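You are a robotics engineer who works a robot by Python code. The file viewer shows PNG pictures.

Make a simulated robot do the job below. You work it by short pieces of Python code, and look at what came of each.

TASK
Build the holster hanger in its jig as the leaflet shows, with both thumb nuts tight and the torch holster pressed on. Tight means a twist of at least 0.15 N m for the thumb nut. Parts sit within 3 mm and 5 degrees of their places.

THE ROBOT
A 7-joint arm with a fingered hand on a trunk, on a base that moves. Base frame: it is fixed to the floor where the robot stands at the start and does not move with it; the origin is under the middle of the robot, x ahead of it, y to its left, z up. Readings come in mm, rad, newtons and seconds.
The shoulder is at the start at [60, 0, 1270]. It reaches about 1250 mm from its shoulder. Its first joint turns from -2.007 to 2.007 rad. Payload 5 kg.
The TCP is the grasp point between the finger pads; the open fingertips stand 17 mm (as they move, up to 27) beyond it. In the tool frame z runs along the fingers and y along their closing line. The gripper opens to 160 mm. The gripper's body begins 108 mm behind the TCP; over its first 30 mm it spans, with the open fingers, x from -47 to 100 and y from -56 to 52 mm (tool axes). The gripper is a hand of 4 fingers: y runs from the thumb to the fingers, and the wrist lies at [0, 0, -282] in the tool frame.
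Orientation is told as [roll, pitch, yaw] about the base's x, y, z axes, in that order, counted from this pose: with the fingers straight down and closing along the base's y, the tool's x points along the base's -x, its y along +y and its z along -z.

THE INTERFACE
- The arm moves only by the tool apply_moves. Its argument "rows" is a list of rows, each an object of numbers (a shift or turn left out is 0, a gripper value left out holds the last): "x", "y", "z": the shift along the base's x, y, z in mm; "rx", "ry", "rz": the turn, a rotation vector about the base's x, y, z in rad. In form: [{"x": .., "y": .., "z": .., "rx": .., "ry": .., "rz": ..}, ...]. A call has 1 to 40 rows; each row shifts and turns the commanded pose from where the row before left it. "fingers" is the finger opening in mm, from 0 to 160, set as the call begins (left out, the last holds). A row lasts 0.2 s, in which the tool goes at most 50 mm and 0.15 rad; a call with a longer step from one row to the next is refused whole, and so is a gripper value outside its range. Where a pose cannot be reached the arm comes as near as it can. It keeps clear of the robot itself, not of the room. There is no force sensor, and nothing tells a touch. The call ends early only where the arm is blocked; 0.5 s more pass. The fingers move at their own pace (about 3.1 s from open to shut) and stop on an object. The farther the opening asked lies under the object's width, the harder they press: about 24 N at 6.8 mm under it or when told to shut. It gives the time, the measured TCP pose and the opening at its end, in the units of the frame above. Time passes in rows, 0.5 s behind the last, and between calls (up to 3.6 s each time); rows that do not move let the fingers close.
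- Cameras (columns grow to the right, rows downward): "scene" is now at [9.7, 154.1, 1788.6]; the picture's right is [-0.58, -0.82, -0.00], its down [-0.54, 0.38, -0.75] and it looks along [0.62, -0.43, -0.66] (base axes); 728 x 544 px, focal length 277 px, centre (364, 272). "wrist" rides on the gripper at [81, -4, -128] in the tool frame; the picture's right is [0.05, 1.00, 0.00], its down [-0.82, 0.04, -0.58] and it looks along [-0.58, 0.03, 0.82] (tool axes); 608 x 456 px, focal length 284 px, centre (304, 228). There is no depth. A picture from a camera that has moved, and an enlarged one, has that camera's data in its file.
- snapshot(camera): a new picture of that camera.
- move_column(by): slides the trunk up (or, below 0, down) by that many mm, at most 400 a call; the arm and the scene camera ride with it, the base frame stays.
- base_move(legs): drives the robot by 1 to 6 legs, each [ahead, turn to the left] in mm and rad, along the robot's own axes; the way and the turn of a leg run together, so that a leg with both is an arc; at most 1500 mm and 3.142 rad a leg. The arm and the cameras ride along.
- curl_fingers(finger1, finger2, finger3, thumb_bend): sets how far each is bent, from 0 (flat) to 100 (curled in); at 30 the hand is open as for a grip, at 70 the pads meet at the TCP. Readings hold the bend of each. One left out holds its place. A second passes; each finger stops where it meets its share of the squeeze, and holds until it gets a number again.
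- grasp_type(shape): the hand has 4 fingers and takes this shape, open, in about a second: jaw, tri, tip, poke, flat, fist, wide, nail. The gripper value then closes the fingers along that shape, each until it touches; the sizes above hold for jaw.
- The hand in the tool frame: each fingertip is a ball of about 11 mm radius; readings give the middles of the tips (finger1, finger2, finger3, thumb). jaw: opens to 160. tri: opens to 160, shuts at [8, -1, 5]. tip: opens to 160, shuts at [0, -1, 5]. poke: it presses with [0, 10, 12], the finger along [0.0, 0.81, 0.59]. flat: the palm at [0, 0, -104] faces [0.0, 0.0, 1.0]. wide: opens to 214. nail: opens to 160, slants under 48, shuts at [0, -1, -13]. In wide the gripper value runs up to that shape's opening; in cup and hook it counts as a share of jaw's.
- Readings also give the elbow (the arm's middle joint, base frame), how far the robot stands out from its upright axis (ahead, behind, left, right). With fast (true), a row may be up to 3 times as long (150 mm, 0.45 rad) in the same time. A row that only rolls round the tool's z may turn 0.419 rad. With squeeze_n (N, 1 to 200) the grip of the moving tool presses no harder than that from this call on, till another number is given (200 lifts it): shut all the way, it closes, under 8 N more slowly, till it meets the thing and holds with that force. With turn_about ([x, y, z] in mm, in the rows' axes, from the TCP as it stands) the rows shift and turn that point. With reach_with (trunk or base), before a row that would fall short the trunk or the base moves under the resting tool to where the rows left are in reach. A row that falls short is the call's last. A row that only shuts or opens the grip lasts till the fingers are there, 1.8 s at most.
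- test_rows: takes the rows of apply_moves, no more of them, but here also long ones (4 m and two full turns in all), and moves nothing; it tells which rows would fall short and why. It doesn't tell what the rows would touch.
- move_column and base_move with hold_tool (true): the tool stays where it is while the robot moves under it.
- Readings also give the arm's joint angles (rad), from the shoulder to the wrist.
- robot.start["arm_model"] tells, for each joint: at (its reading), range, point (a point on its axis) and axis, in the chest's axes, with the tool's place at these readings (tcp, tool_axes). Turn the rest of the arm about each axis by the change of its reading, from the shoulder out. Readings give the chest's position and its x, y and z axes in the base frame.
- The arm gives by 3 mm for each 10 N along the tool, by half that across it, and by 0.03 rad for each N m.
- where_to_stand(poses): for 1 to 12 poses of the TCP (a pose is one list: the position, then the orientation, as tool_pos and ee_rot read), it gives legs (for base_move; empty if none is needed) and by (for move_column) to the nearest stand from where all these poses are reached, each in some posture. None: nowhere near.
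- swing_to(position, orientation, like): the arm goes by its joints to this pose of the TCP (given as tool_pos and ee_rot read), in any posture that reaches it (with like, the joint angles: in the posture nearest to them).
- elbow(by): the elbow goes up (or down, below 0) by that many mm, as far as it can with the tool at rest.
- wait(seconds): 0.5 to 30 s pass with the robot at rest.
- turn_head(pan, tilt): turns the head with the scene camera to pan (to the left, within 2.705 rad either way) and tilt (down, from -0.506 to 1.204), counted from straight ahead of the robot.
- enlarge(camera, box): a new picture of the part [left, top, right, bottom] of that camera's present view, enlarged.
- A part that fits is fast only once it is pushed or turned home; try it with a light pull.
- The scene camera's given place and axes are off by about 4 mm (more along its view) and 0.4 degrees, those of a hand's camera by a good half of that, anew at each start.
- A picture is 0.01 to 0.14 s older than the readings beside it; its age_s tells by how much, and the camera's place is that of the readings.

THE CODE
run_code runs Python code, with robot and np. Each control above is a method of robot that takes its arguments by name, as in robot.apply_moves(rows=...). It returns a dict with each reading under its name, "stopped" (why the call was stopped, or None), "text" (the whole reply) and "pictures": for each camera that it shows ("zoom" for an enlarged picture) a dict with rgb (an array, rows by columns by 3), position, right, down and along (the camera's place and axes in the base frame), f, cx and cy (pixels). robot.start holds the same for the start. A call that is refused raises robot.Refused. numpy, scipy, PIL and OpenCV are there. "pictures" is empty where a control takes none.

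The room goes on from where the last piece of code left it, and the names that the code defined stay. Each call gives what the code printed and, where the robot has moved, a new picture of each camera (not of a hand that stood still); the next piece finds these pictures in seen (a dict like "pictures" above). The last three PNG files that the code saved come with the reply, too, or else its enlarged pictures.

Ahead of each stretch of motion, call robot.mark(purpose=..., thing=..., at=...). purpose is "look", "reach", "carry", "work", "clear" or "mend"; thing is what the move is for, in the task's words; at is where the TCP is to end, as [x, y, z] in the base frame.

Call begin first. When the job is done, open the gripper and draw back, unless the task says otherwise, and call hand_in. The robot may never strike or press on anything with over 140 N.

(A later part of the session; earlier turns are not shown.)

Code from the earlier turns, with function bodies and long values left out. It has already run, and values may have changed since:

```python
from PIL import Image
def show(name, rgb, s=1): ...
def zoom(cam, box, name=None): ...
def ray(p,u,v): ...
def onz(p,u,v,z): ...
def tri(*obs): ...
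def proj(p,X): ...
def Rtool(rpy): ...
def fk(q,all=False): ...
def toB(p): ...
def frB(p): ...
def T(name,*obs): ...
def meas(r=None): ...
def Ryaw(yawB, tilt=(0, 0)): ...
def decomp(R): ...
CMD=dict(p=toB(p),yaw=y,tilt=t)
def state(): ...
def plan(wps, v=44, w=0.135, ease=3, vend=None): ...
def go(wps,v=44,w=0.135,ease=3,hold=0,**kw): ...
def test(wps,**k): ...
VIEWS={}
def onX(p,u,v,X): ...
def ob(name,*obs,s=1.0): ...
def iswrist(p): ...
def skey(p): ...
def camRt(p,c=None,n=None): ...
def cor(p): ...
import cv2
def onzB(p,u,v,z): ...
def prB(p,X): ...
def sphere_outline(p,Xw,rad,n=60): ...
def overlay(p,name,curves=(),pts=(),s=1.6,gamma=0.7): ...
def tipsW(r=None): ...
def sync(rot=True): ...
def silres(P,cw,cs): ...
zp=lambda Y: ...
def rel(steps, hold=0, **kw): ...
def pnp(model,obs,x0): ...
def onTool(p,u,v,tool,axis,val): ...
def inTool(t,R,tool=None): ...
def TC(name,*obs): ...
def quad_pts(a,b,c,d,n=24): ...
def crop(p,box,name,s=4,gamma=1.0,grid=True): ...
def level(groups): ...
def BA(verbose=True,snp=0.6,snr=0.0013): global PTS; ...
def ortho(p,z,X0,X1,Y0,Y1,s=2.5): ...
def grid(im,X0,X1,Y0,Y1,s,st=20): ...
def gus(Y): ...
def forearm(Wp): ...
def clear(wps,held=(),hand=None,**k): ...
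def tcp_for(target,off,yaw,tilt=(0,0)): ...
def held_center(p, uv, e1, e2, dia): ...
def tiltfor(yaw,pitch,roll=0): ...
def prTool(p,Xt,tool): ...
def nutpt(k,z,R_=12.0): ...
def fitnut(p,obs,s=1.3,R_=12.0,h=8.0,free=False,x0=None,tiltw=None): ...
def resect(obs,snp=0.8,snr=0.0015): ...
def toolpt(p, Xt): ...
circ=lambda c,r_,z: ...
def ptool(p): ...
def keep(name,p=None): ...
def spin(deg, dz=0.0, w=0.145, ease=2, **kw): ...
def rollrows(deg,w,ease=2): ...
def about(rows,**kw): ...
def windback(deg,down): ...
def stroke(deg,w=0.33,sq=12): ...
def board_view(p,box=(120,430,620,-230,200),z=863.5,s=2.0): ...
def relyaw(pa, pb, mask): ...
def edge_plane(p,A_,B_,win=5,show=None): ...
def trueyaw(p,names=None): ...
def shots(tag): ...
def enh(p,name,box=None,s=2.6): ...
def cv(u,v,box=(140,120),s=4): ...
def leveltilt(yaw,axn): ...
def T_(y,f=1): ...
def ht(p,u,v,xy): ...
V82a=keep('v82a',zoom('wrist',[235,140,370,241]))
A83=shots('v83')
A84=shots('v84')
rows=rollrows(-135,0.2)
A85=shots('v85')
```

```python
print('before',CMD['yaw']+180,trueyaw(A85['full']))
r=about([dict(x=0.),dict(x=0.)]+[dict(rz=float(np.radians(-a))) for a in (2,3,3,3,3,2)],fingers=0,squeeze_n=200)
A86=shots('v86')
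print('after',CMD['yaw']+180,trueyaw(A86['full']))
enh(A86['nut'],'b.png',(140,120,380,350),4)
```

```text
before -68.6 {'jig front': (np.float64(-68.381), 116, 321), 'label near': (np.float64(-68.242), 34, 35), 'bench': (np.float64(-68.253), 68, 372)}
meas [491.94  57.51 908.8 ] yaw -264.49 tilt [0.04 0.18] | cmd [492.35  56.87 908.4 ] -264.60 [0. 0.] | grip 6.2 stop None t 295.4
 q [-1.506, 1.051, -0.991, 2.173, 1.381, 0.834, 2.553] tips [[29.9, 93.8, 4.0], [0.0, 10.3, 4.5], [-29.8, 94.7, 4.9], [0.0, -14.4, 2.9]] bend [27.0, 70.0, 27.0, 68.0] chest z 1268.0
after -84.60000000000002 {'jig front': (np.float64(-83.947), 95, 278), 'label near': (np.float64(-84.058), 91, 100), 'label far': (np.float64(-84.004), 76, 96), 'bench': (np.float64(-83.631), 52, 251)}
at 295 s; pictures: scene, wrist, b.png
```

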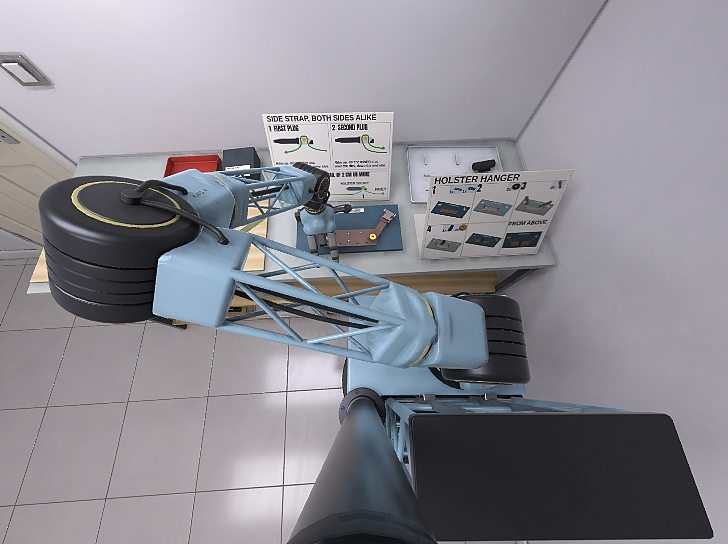

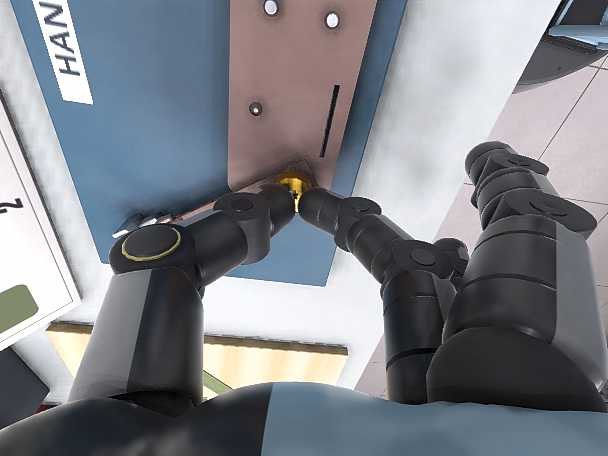

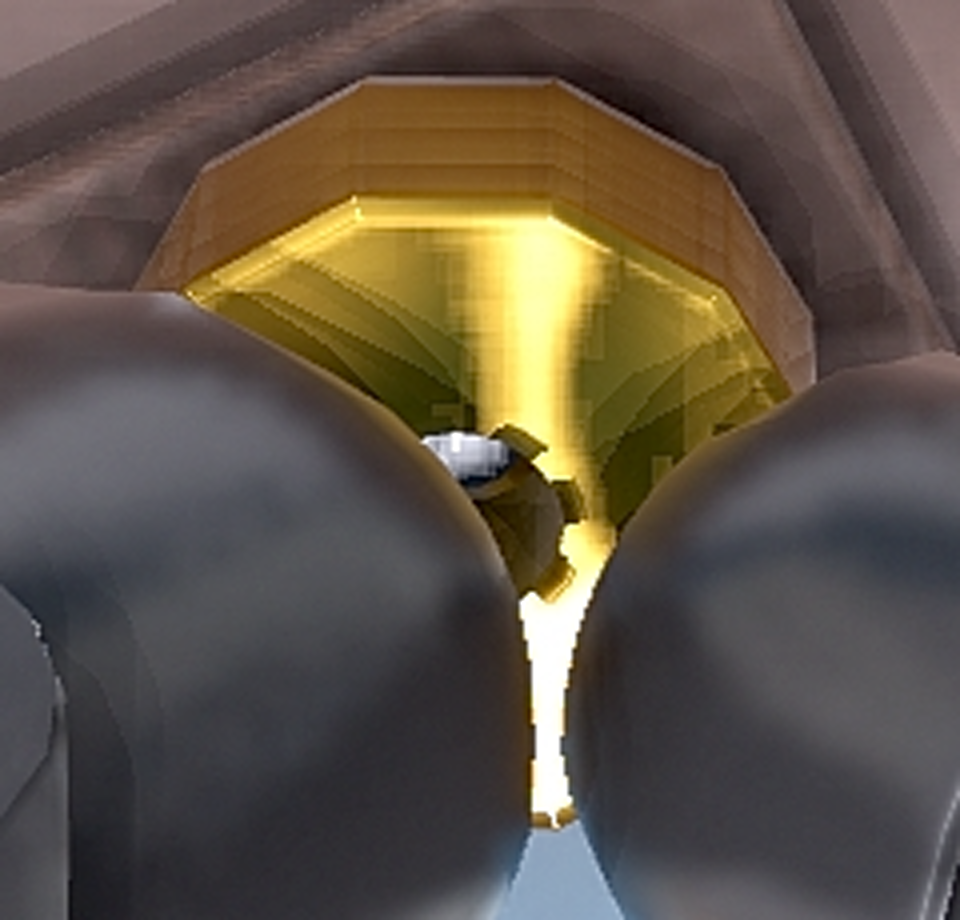

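```python
r=about([dict(rz=float(np.radians(-a))) for a in (2,3,3,2.5,1.5)])
A87=shots('v87')
print('after',CMD['yaw']+180,trueyaw(A87['full']))
enh(A87['nut'],'b.png',(140,120,380,350),4)
```

```text
meas [492.14  58.18 909.3 ] yaw -276.00 tilt [-0.13 -0.16] | cmd [492.3   57.58 908.4 ] -276.60 [0. 0.] | grip 5.4 stop None t 296.6
 q [-1.52, 1.068, -1.004, 2.175, 1.4, 0.845, 2.749] tips [[29.9, 93.8, 4.0], [-0.2, 8.4, 5.2], [-29.8, 94.7, 4.9], [0.0, -14.4, 2.9]] bend [27.0, 71.0, 27.0, 68.0] chest z 1269.9
after -96.60000000000002 {'jig front': (np.float64(84.212), 85, 263), 'label near': (np.float64(84.116), 140, 151), 'label far': (np.float64(84.202), 91, 149), 'bench': (np.float64(84.433), 32, 294), 'leaflet': (np.float64(85.88), 72, 138)}
at 297 s; pictures: scene, wrist, b.png
```

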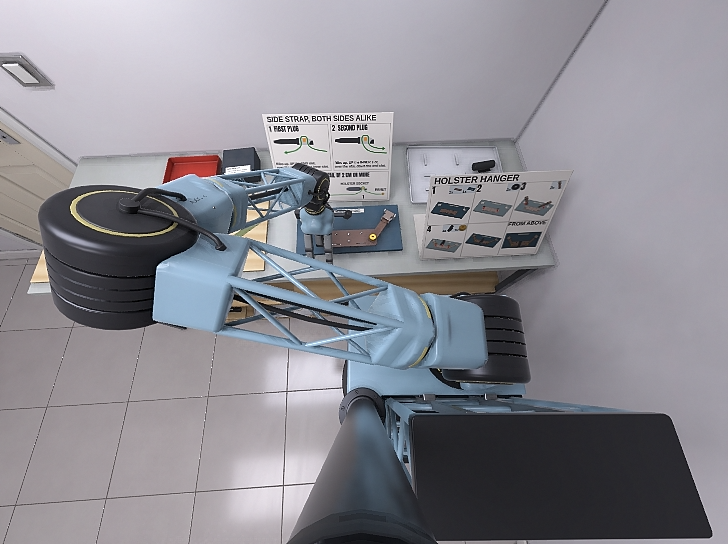

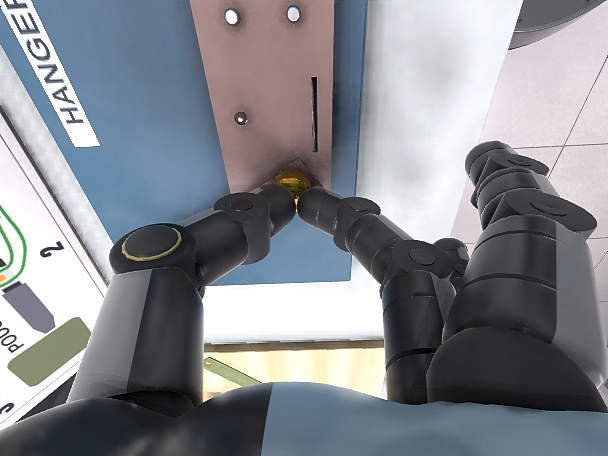

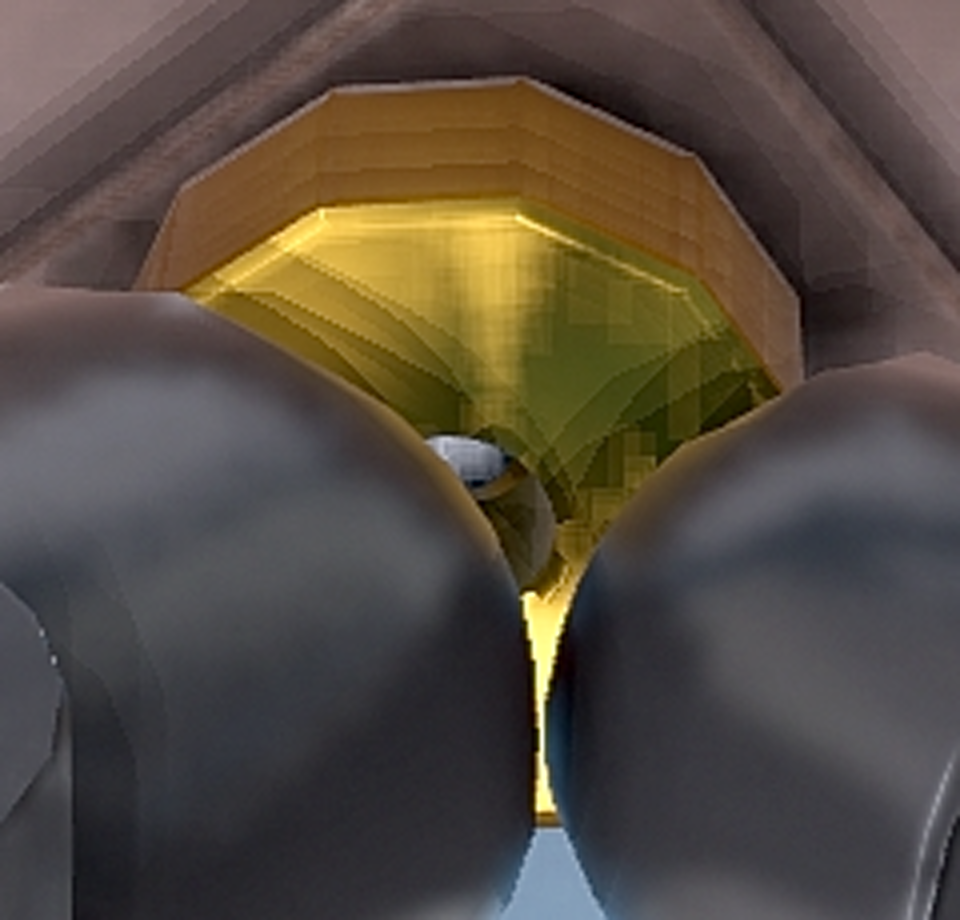

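```python
r=about([dict(rz=float(np.radians(-a))) for a in (2,2.5,2.2,1.3)])
A88=shots('v88')
print('after',CMD['yaw']+360,trueyaw(A88['full']))
enh(A88['nut'],'b.png',(140,120,380,350),4)
```

```text
meas [491.78  59.56 910.5 ] yaw -284.31 tilt [-0.04  0.07] | cmd [492.34  58.05 908.4 ] -284.60 [0. 0.] | grip 5.4 stop None t 297.7
 q [-1.524, 1.079, -1.014, 2.169, 1.403, 0.864, 2.892] tips [[29.9, 93.8, 4.0], [-0.2, 8.4, 5.2], [-29.8, 94.7, 4.9], [0.0, -14.4, 2.9]] bend [27.0, 71.0, 27.0, 68.0] chest z 1270.0
after 75.39999999999998 {'jig front': (np.float64(76.007), 71, 187), 'label near': (np.float64(75.913), 121, 183), 'label far': (np.float64(76.024), 128, 134), 'bench': (np.float64(76.313), 37, 228), 'leaflet': (np.float64(77.52), 33, 210)}
at 298 s; pictures: scene, wrist, b.png
```

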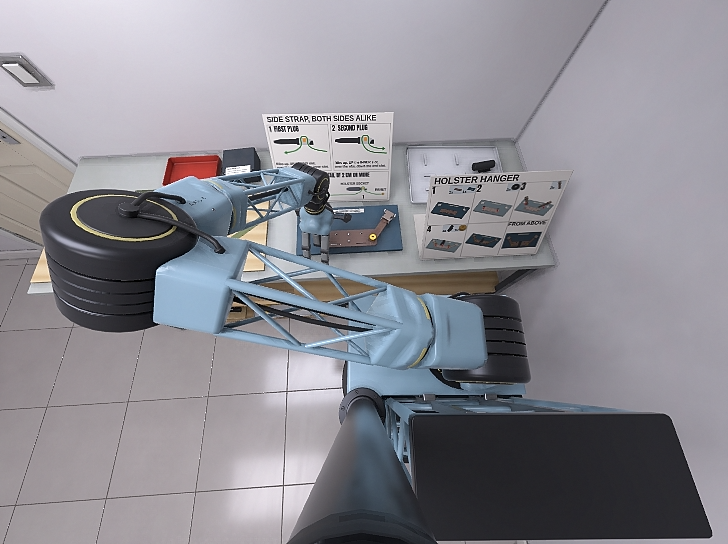

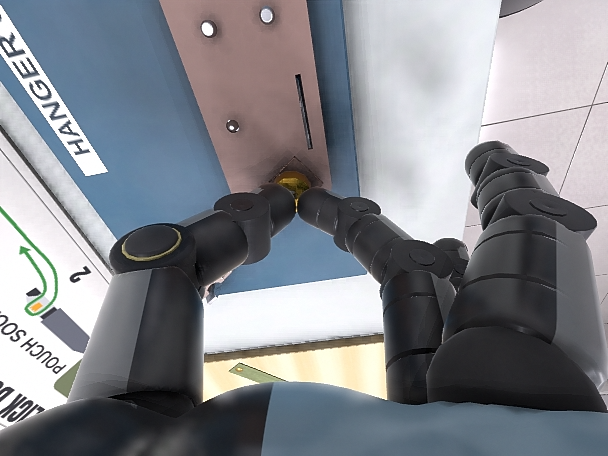

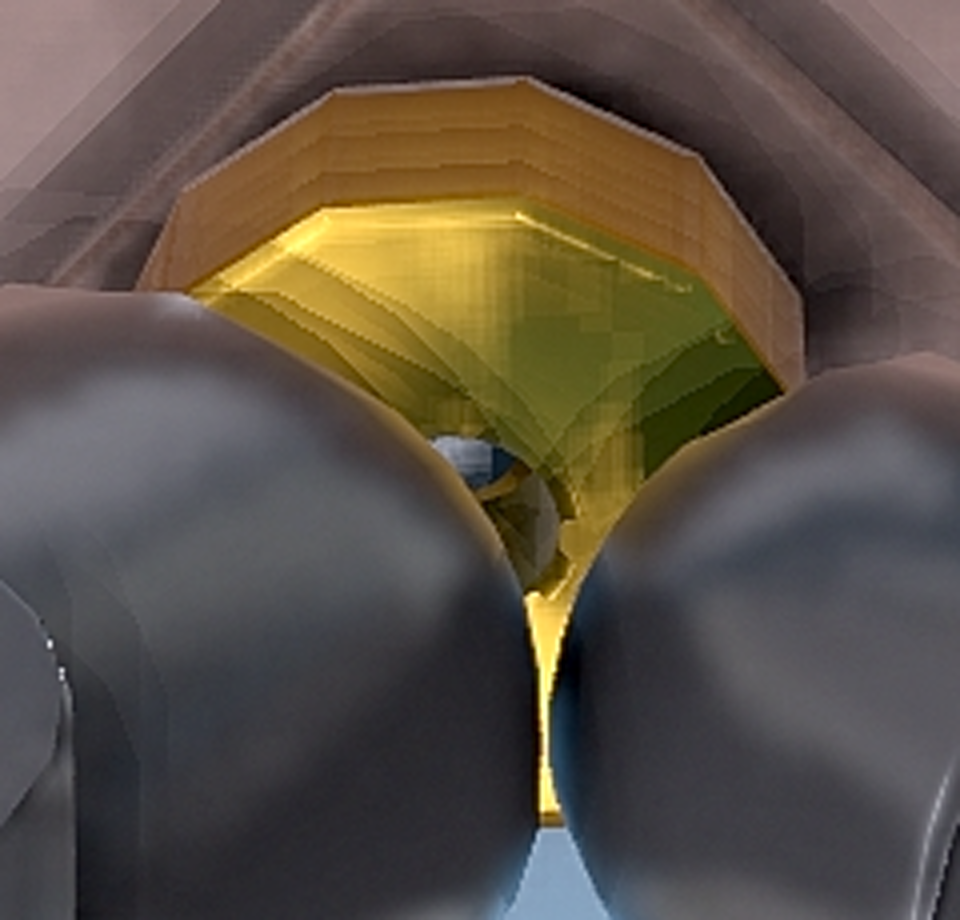

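```python
r=rel([(0,0,0)],fingers=21)
A89=shots('v89')
print('released',CMD['yaw']+360,trueyaw(A89['full']))
enh(A89['nut'],'b.png',(140,120,380,350),4)
```

```text
meas [492.29  58.99 910.1 ] yaw -284.48 tilt [-0.06  0.01] | cmd [492.34  58.05 908.4 ] -284.60 [0. 0.] | grip 21.1 stop None t 299.1
 q [-1.524, 1.08, -1.014, 2.169, 1.403, 0.864, 2.896] tips [[30.3, 120.6, -11.3], [0.0, 20.8, 7.0], [-29.2, 124.6, -14.5], [0.6, -23.3, 3.1]] bend [4.0, 65.0, 2.0, 65.0] chest z 1270.1
released 75.39999999999998 {'jig front': (np.float64(75.659), 80, 259), 'label near': (np.float64(75.618), 118, 181), 'label far': (np.float64(75.698), 124, 135), 'bench': (np.float64(75.914), 60, 213), 'leaflet': (np.float64(77.329), 26, 128)}
at 299 s; pictures: scene, wrist, b.png
```

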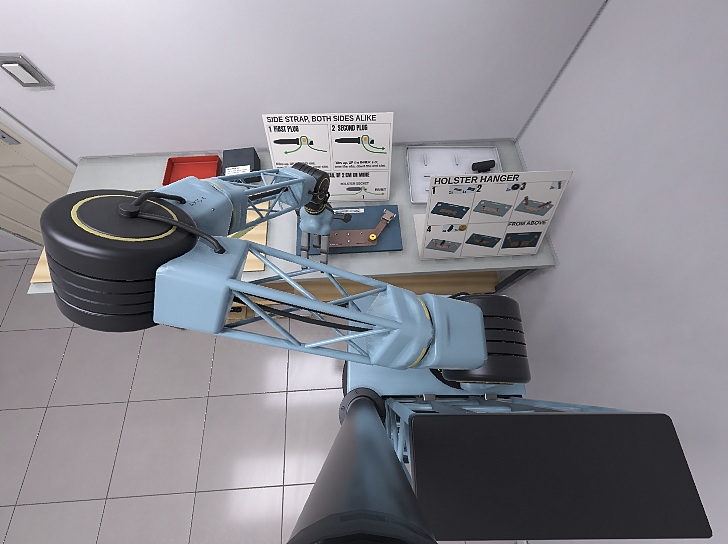

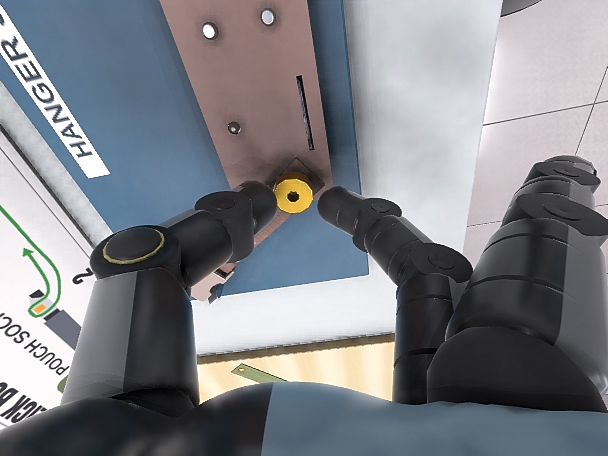

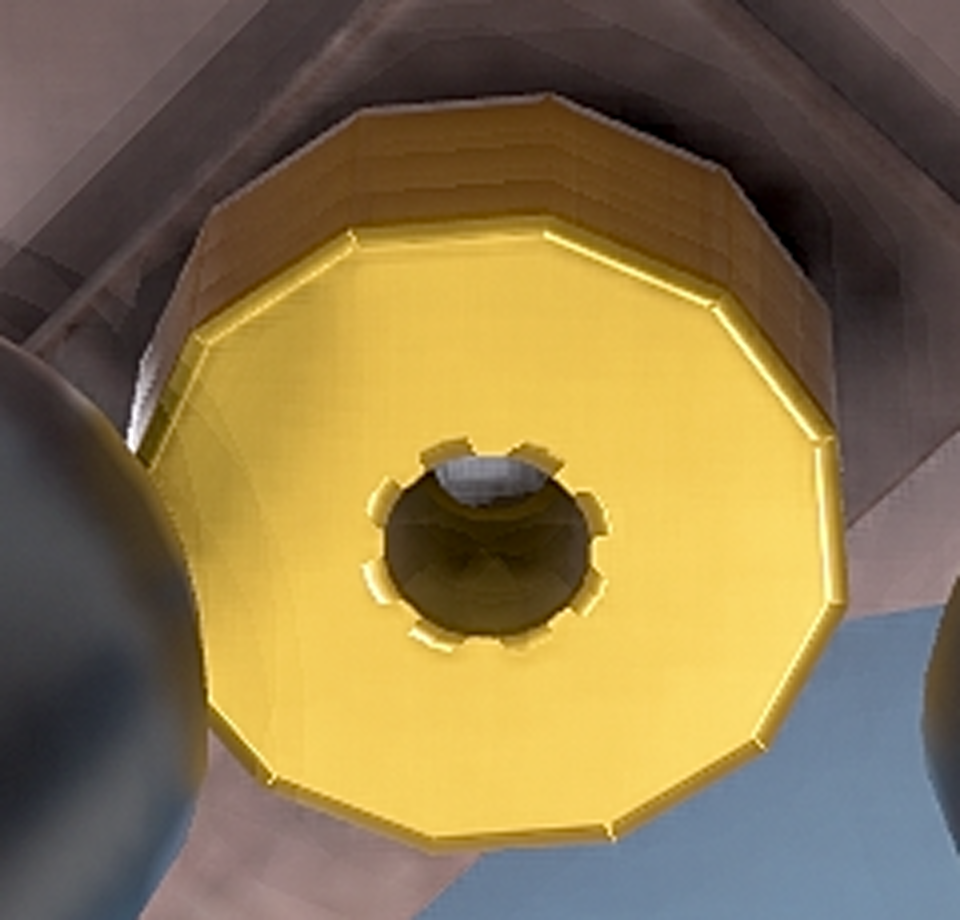

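```python
robot.mark(purpose='work',thing='tighten the left thumb nut',at=list(frB(CMD['p'])))
r=about([dict(z=1.0)]+rollrows(66,0.36)+[dict(z=-1.2)],fingers=21)
A90=shots('v90');print('open',CMD['yaw']+180,trueyaw(A90['full']))
r=about([dict(x=0.),dict(x=0.),dict(x=0.)]+rollrows(-35,0.09),fingers=0,squeeze_n=200)
A91=shots('v91');print('after',CMD['yaw']+180,trueyaw(A91['full']))
enh(A90['nut'],'a.png',(140,120,380,350),4);enh(A91['nut'],'b.png',(140,120,380,350),4)
```

```text
meas [493.13  55.53 908.8 ] yaw -218.19 tilt [-0.04 -0.05] | cmd [493.82  54.64 908.2 ] -218.60 [0. 0.] | grip 20.3 stop None t 300.8
 q [-1.459, 1.004, -0.925, 2.171, 1.342, 0.763, 1.758] tips [[30.3, 124.1, -13.3], [0.0, 20.8, 7.0], [-30.3, 125.2, -15.3], [-0.3, -23.1, 3.8]] bend [2.0, 65.0, 2.0, 65.0] chest z 1270.6
open -38.60000000000002 {'jig front': (np.float64(-37.919), 151, 419), 'bench': (np.float64(-37.822), 90, 340)}
meas [492.29  56.58 911.3 ] yaw -253.03 tilt [0.2  0.12] | cmd [492.53  56.24 908.2 ] -253.60 [0. 0.] | grip 0.8 stop None t 303.8
 q [-1.496, 1.04, -0.977, 2.173, 1.374, 0.82, 2.353] tips [[30.4, 94.5, 4.0], [0.5, 11.7, 5.6], [-30.2, 95.0, 5.3], [0.3, -10.5, 4.4]] bend [27.0, 70.0, 27.0, 70.0] chest z 1269.8
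after -73.60000000000002 {'jig front': (np.float64(-72.68), 113, 306), 'label near': (np.float64(-72.987), 44, 52), 'label far': (np.float64(-72.879), 37, 40), 'bench': (np.float64(-72.445), 64, 381)}
at 304 s; pictures: scene, wrist, a.png, b.png
```

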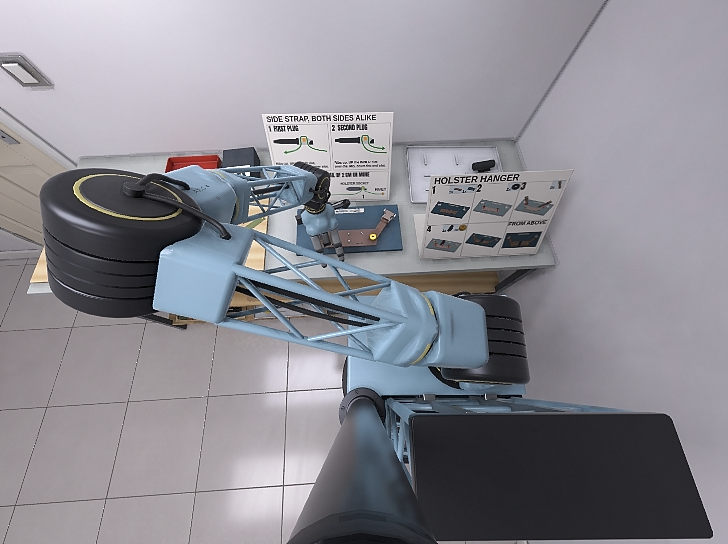

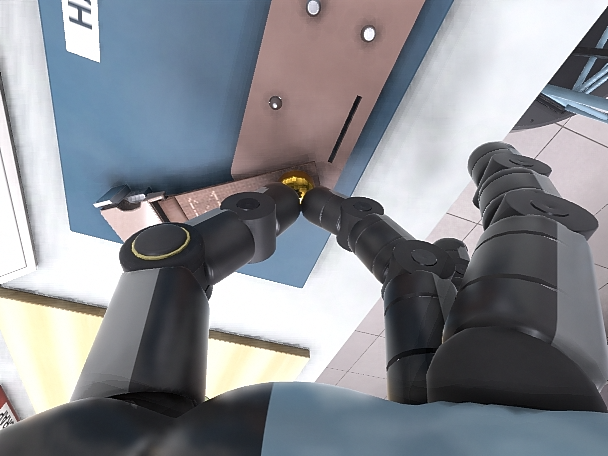

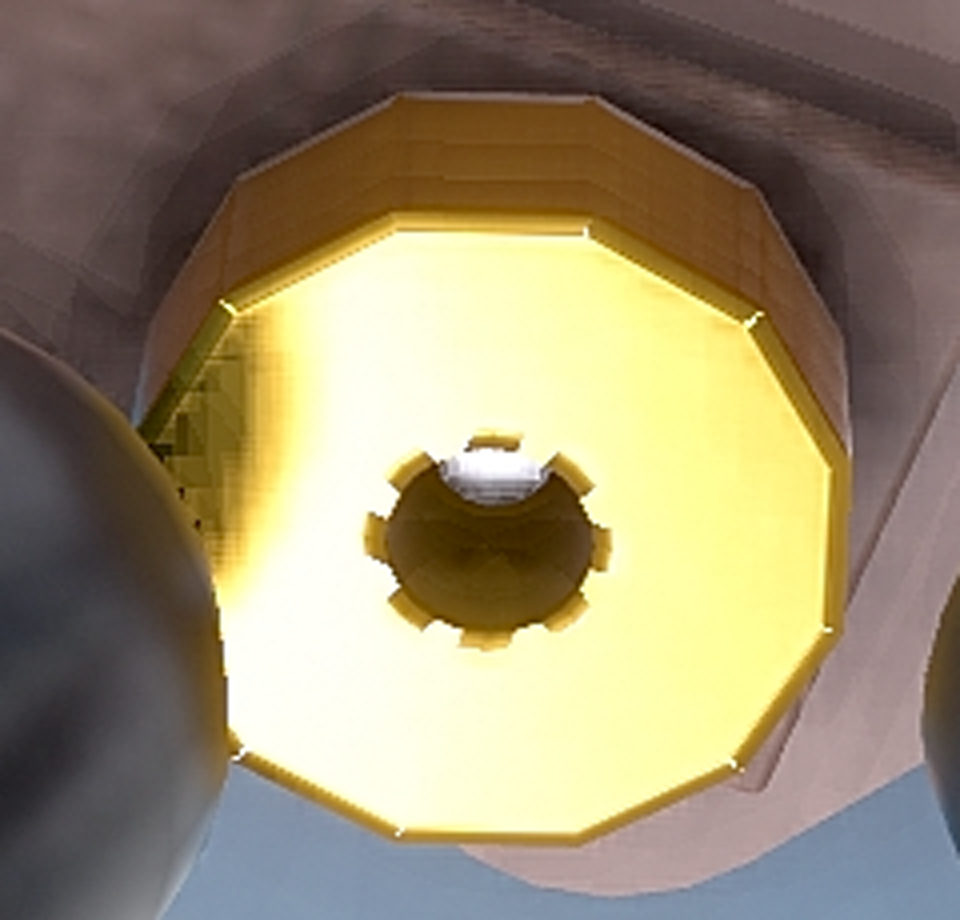

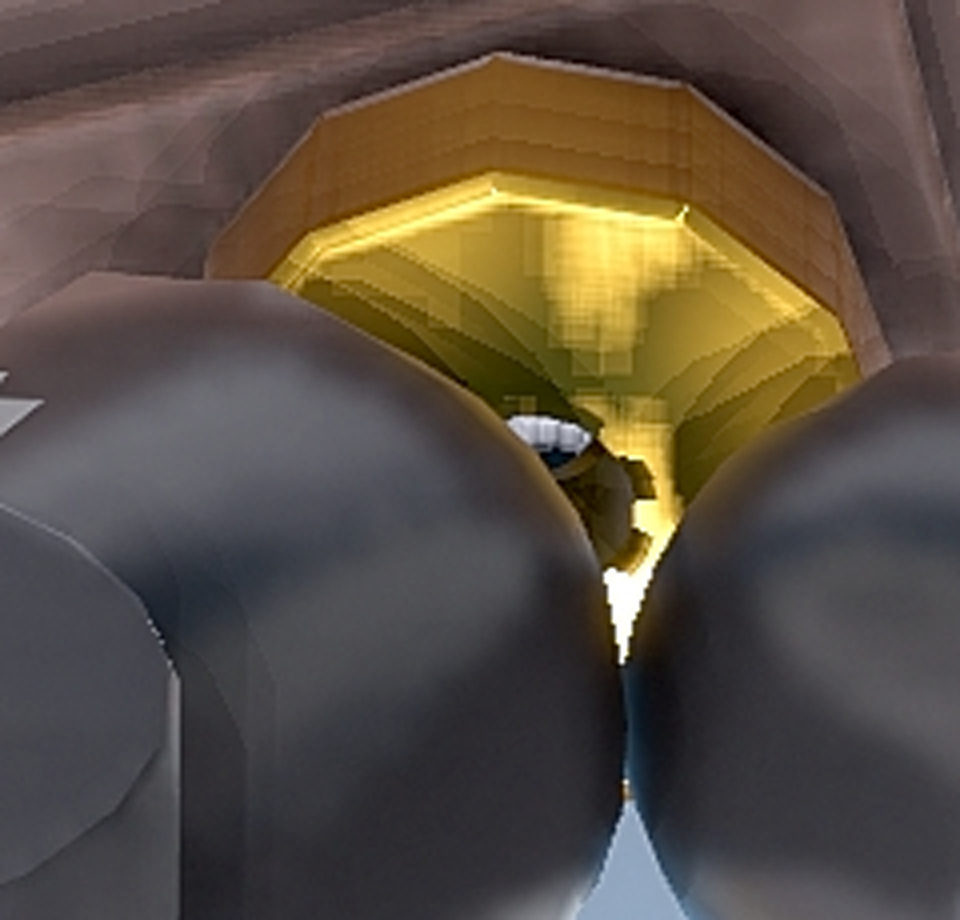

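```python
robot.mark(purpose='clear',thing='left thumb nut',at=list(frB(CMD['p'])))
r=rel([(0,0,0)],fingers=30)
A92=shots('v92')
print('released',CMD['yaw']+180,trueyaw(A92['full']))
enh(A92['nut'],'b.png',(140,120,380,350),4)
```

```text
meas [492.97  56.16 909.9 ] yaw -253.26 tilt [0.24 0.19] | cmd [492.53  56.24 908.2 ] -253.60 [0. 0.] | grip 30.8 stop None t 305.2
 q [-1.494, 1.042, -0.976, 2.171, 1.375, 0.822, 2.358] tips [[30.0, 122.4, -11.4], [-0.3, 26.2, 6.2], [-29.7, 122.7, -13.0], [0.3, -27.1, 4.0]] bend [3.0, 62.0, 2.0, 62.0] chest z 1269.8
released -73.60000000000002 {'jig front': (np.float64(-73.076), 114, 305), 'label near': (np.float64(-73.207), 48, 52), 'label far': (np.float64(-73.178), 37, 40), 'bench': (np.float64(-72.85), 79, 378)}
at 305 s; pictures: scene, wrist, b.png
```

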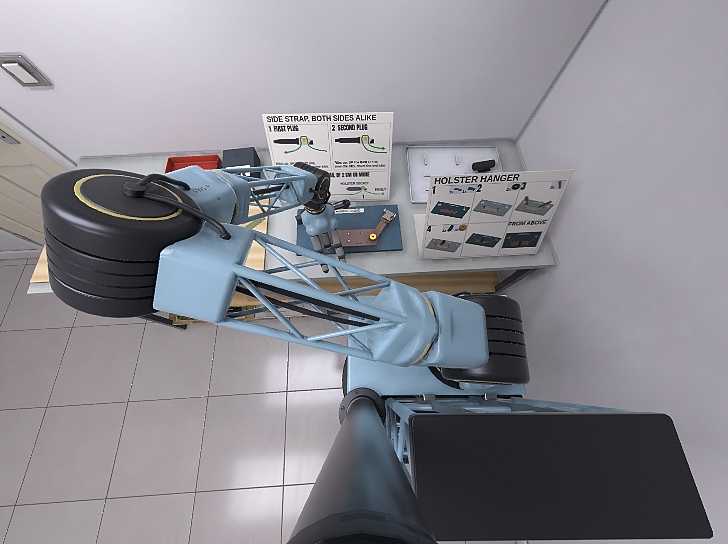

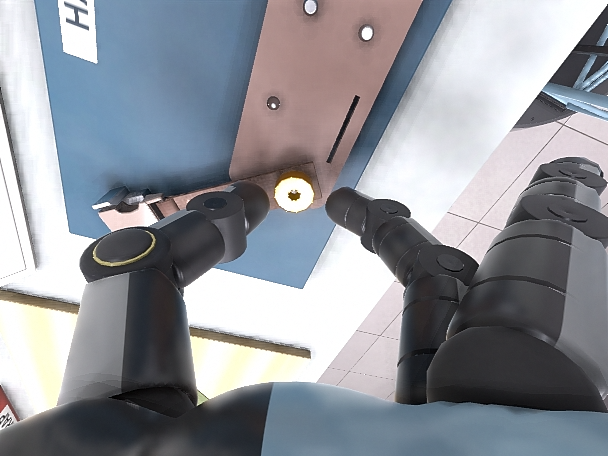

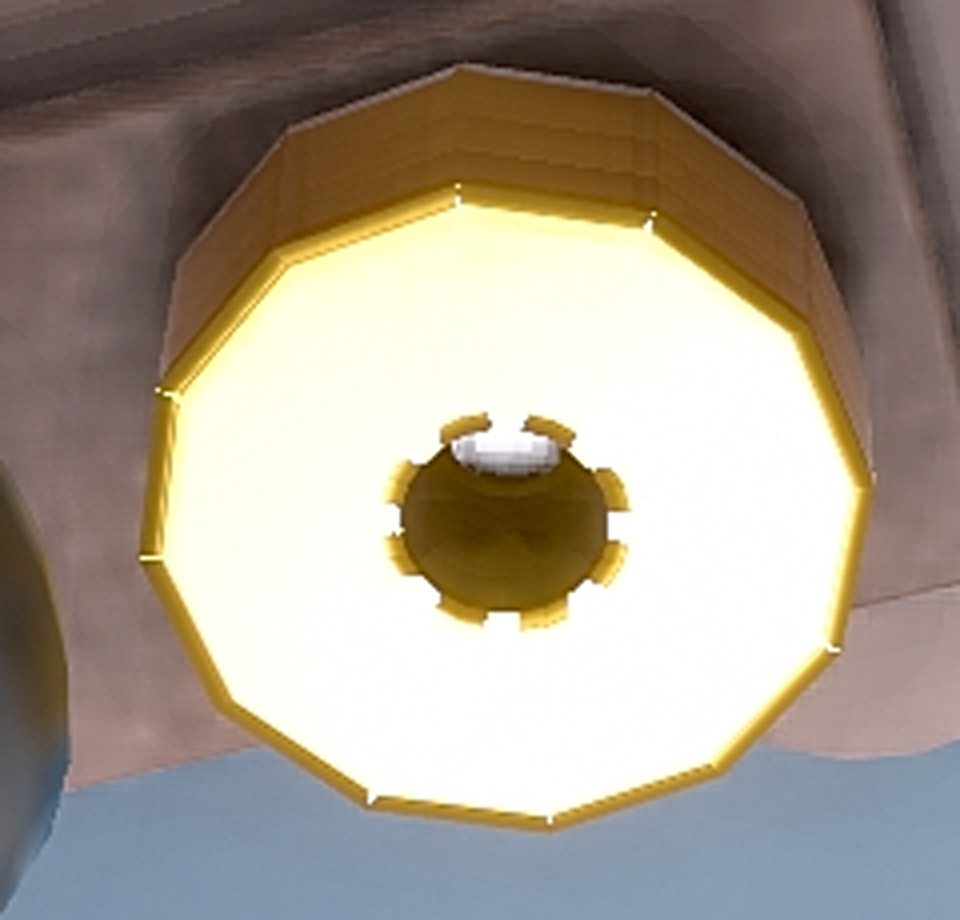

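```python
sc=robot.snapshot(camera='scene')['pictures']['scene']
H93=zoom('scene',[425,135,545,225]);overlay(H93,'a.png',s=1.6,gamma=0.55)
L93=zoom('scene',[430,195,560,270]);overlay(L93,'b.png',s=1.8,gamma=0.7)
for k in ['v1a','v17b','v40h','v41h']: print(k,VIEWS[k]['rgb'].shape,toB(VIEWS[k]['position']))
ims=[cv2.resize((255*(VIEWS[k]['rgb']/255.)**0.55).astype(np.uint8),(760,570),interpolation=cv2.INTER_CUBIC) for k in ['v1a','v17b','v40h','v41h']]
Image.fromarray(np.vstack([np.hstack(ims[:2]),np.hstack(ims[2:])])).save('c.png')
```

```text
v1a (456, 608, 3) [ 634.73 -409.15 1297.1 ]
v17b (456, 608, 3) [ 579.26 -589.06 1022.  ]
v40h (456, 608, 3) [ 782.74 -291.69 1033.5 ]
v41h (456, 608, 3) [ 786.06 -290.67 1035.7 ]
at 305 s; pictures: a.png, b.png, c.png
```

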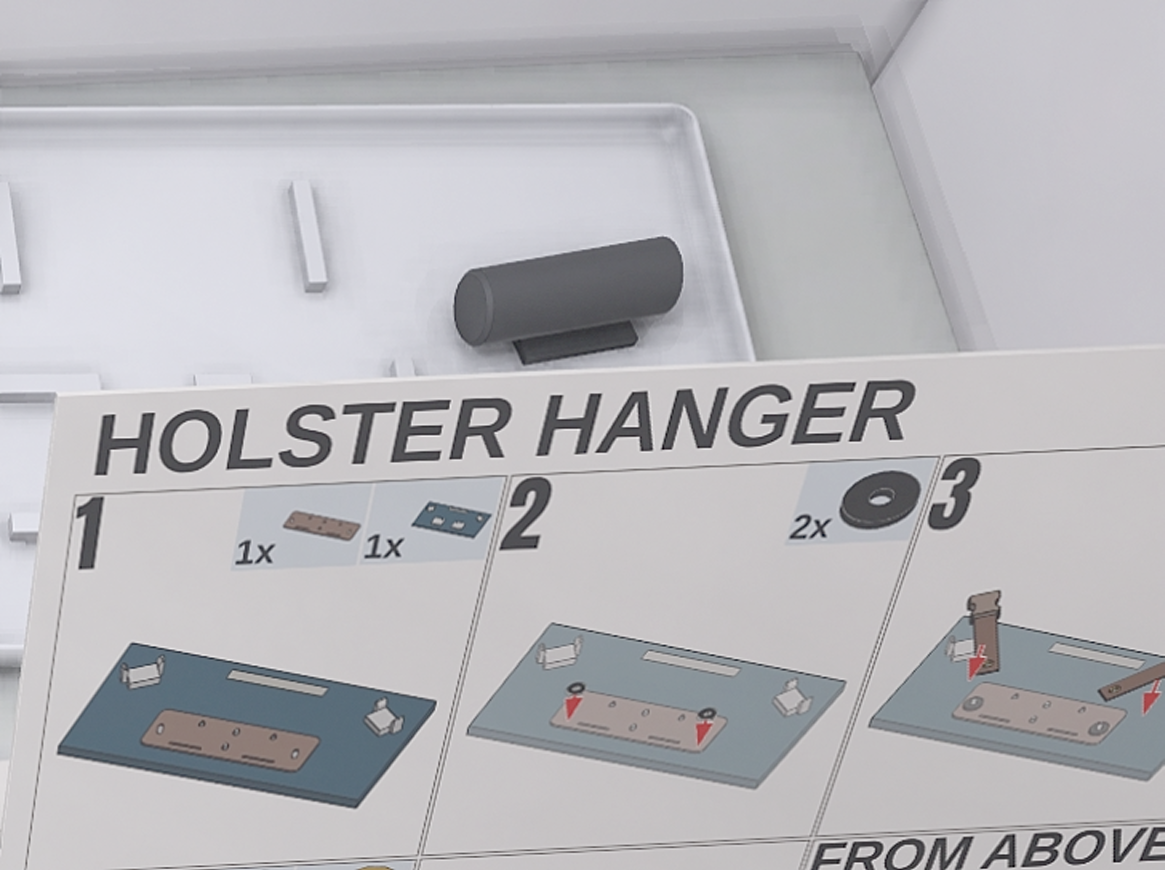

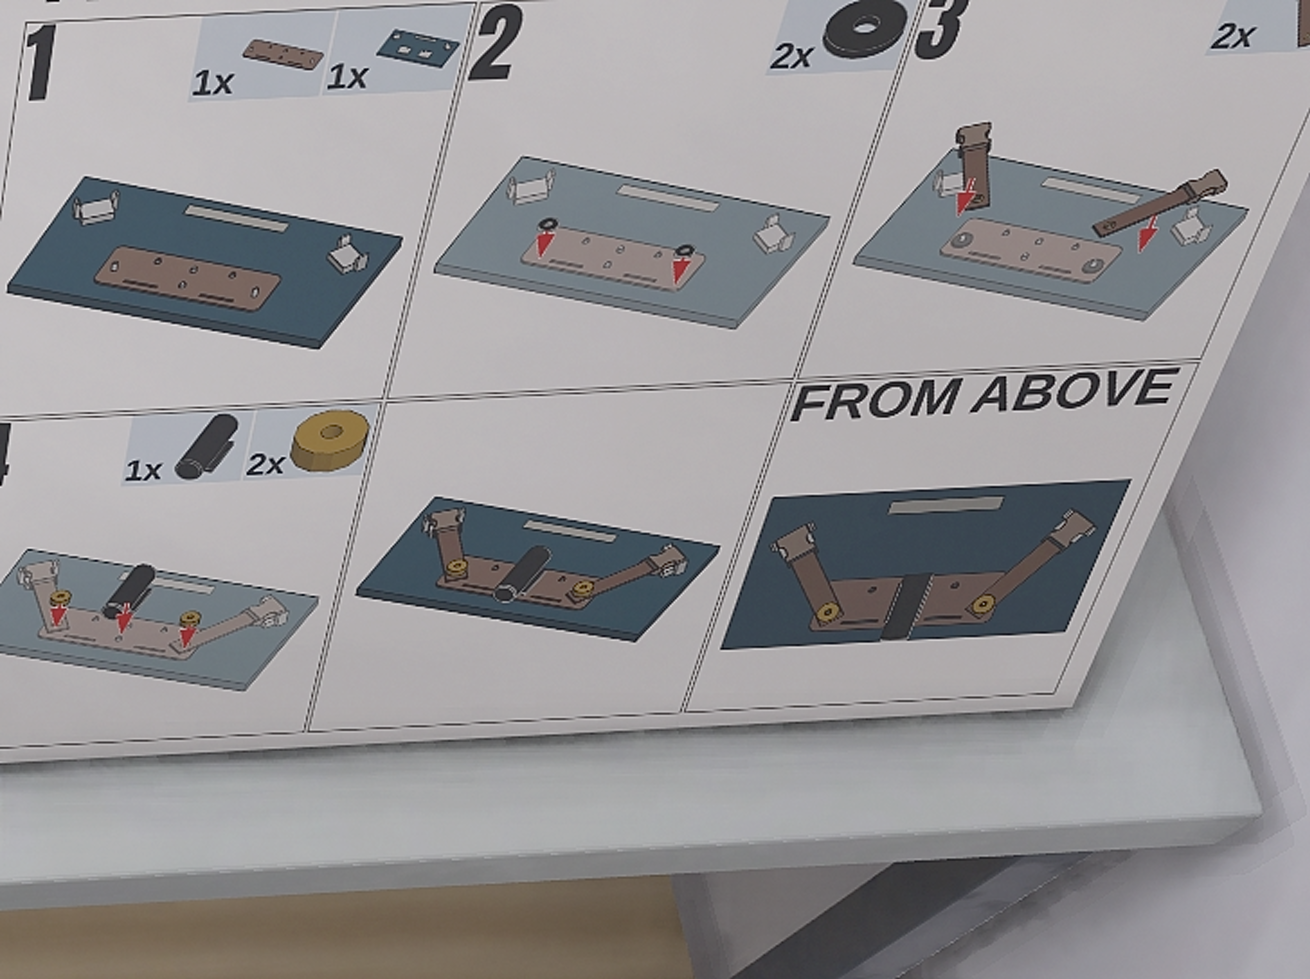

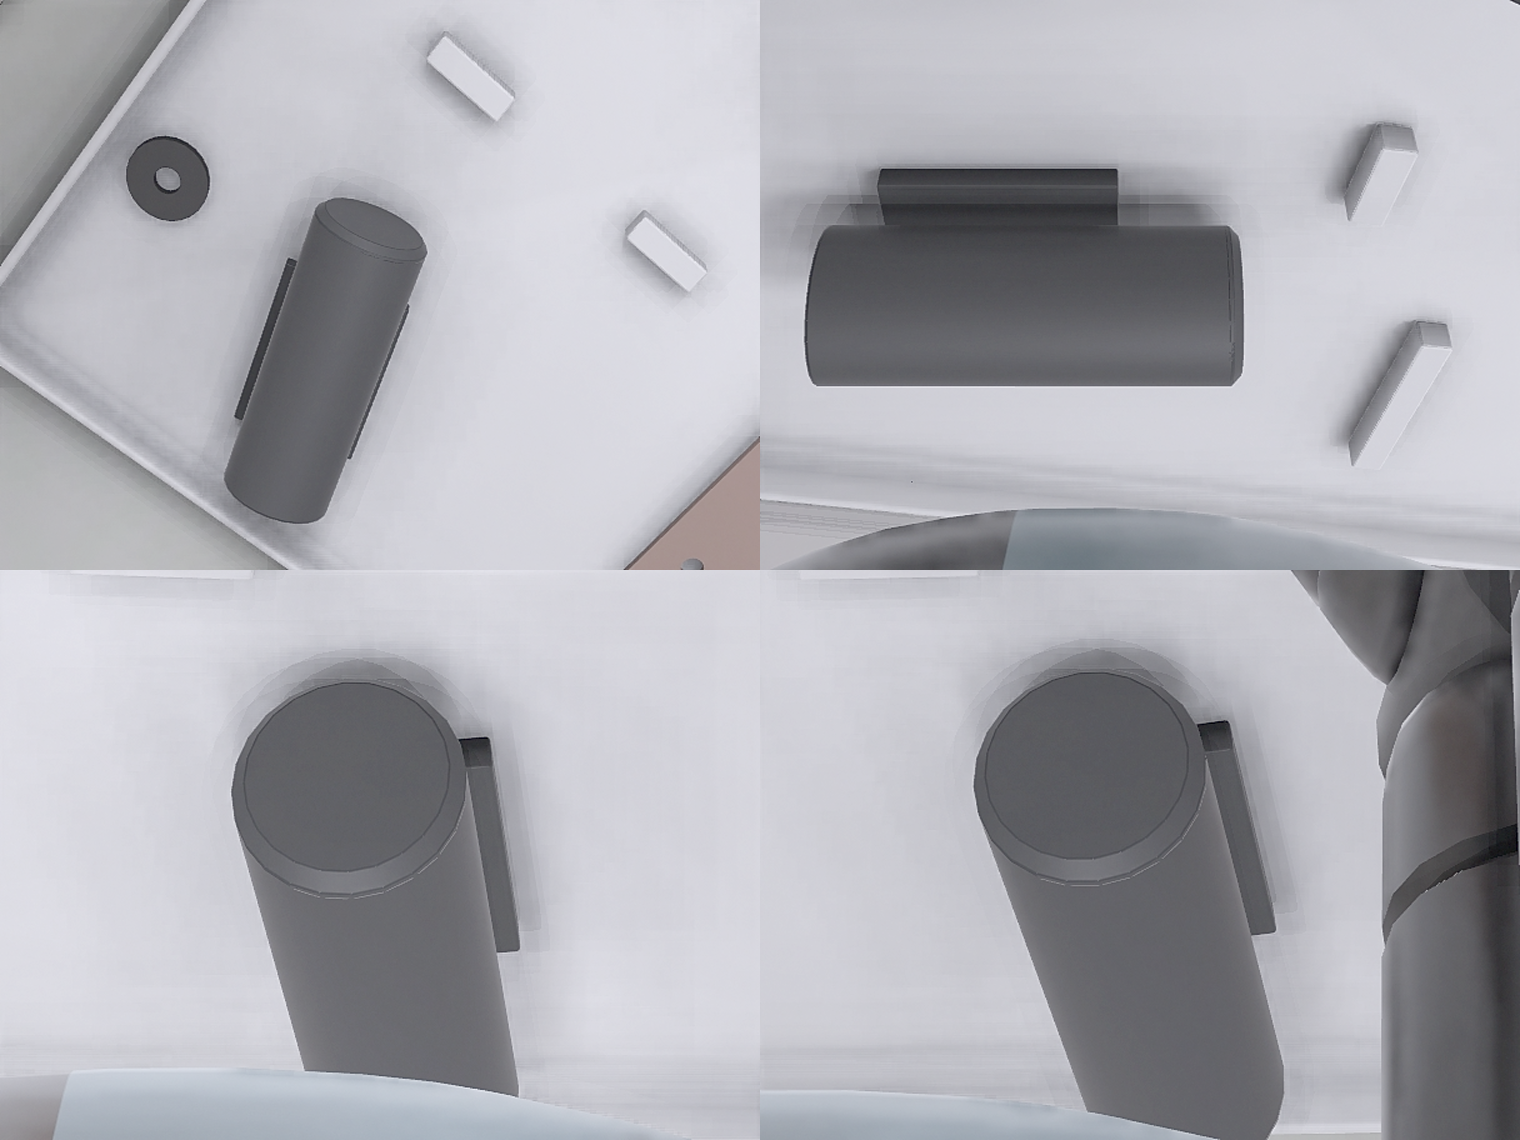

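```python
La=zoom('scene',[498,234,546,268]);overlay(La,'a.png',s=2,gamma=0.5)
Lb=zoom('scene',[462,232,506,264]);overlay(Lb,'b.png',s=2,gamma=0.5)
Lc=zoom('scene',[424,220,468,262]);overlay(Lc,'c.png',s=2,gamma=0.5)
print([ (k,type(globals()[k])) for k in ['L1','w4','w5','z1','z2','z3','w1','w2','w3']])
print({k:np.round(PTS[k],1) for k in PTS})
```

```text
[('L1', <class 'dict'>), ('w4', <class 'dict'>), ('w5', <class 'dict'>), ('z1', <class 'dict'>), ('z2', <class 'dict'>), ('z3', <class 'dict'>), ('w1', <class 'numpy.ndarray'>), ('w2', <class 'dict'>), ('w3', <class 'dict'>)]
{'jig bl': array([641.4, 160. , 863.3]), 'jig br': array([ 640.4, -218.7,  863.3]), 'jig fl': array([453.1, 159.8, 863.4]), 'jig fr': array([ 452.1, -218.3,  863.2]), 'label lf': array([630.2,  30.7, 864.1]), 'label ln': array([614.3,  30.6, 864. ]), 'label rf': array([629.3, -89.8, 864.9]), 'label rn': array([613.4, -89.7, 864.9]), 'lf fl': array([ 409.5, -276. ,  856.4]), 'lf fr': array([ 406.4, -694.1,  855.1]), 'nestL if': array([586.4,  99.4, 873.3]), 'nestL in': array([567. , 127.1, 873.2]), 'nestL of': array([606.8, 114.3, 873.3]), 'nestL on': array([587.4, 140.9, 873.4]), 'nestR if': array([ 585.6, -157.8,  873.3]), 'nestR in': array([ 566.1, -185.9,  873.3]), 'nestR of': array([ 606.1, -172.9,  873.3]), 'nestR on': array([ 587.2, -199.6,  873.3]), 'padL bl': array([528.1,  62.4, 871.2]), 'padL br': array([527.2,   1.3, 871.2]), 'padL fl': array([480.7,  62.6, 871.2]), 'padL fr': array([480.6,   1.8, 871.2]), 'padR bl': array([527.4, -59.7, 871.2]), 'padR br': array([ 526.8, -121. ,  871.2]), 'padR fl': array([480.7, -59.5, 871.2]), 'padR fr': array([ 480.3, -120.6,  871.2]), 'pinL': array([520.4,  16.2, 873.9]), 'pinR': array([519.4, -73.7, 875.2]), 'slotL i': array([478.9,  -2.3, 875.6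]), 'slotR i': array([478.6, -54.5, 875.7]), 'slotR o': array([478.4, -94.3, 875.6]), 'snapFar': array([515.7, -28.7, 879.7]), 'snapNear': array([487.8, -28.5, 879.6]), 'studL': array([494.3,  56.6, 886.8]), 'studR': array([ 493.3, -113.5,  886.8]), 't g1': array([ 773.5, -315.4,  862.4]), 't g2': array([ 704.7, -315.8,  860.8]), 't holeL': array([ 844. , -477.5,  862.3]), 't holeR': array([ 846.4, -567.4,  857.9]), 't nut1': array([ 894.4, -340.1,  864.2]), 't nut2': array([ 842.9, -303.6,  864.6]), 't slotL in': array([ 885.7, -495.3,  861.2]), 't slotL out': array([ 884.4, -455.5,  863.5]), 't slotR in': array([ 886.9, -547.4,  859.2]), 't slotR out': array([ 888.2, -587.3,  856.9]), 't snap far': array([ 877.4, -522.1,  863.8]), 't snap near': array([ 849.1, -522.6,  864.4]), 't studL top': array([ 869.1, -437.3,  873.7]), 't studR base': array([ 873.6, -605.9,  856.9]), 't studR top': array([ 873.5, -607.2,  866.7]), 't washer1': array([ 890.4, -388.5,  854.7]), 't washer2': array([ 657.5, -573.6,  853.9]), 'tipL': array([520.1,  16.2, 879.8]), 'tipR': array([519.9, -73.9, 879.7])}
at 305 s; pictures: a.png, b.png, c.png
```

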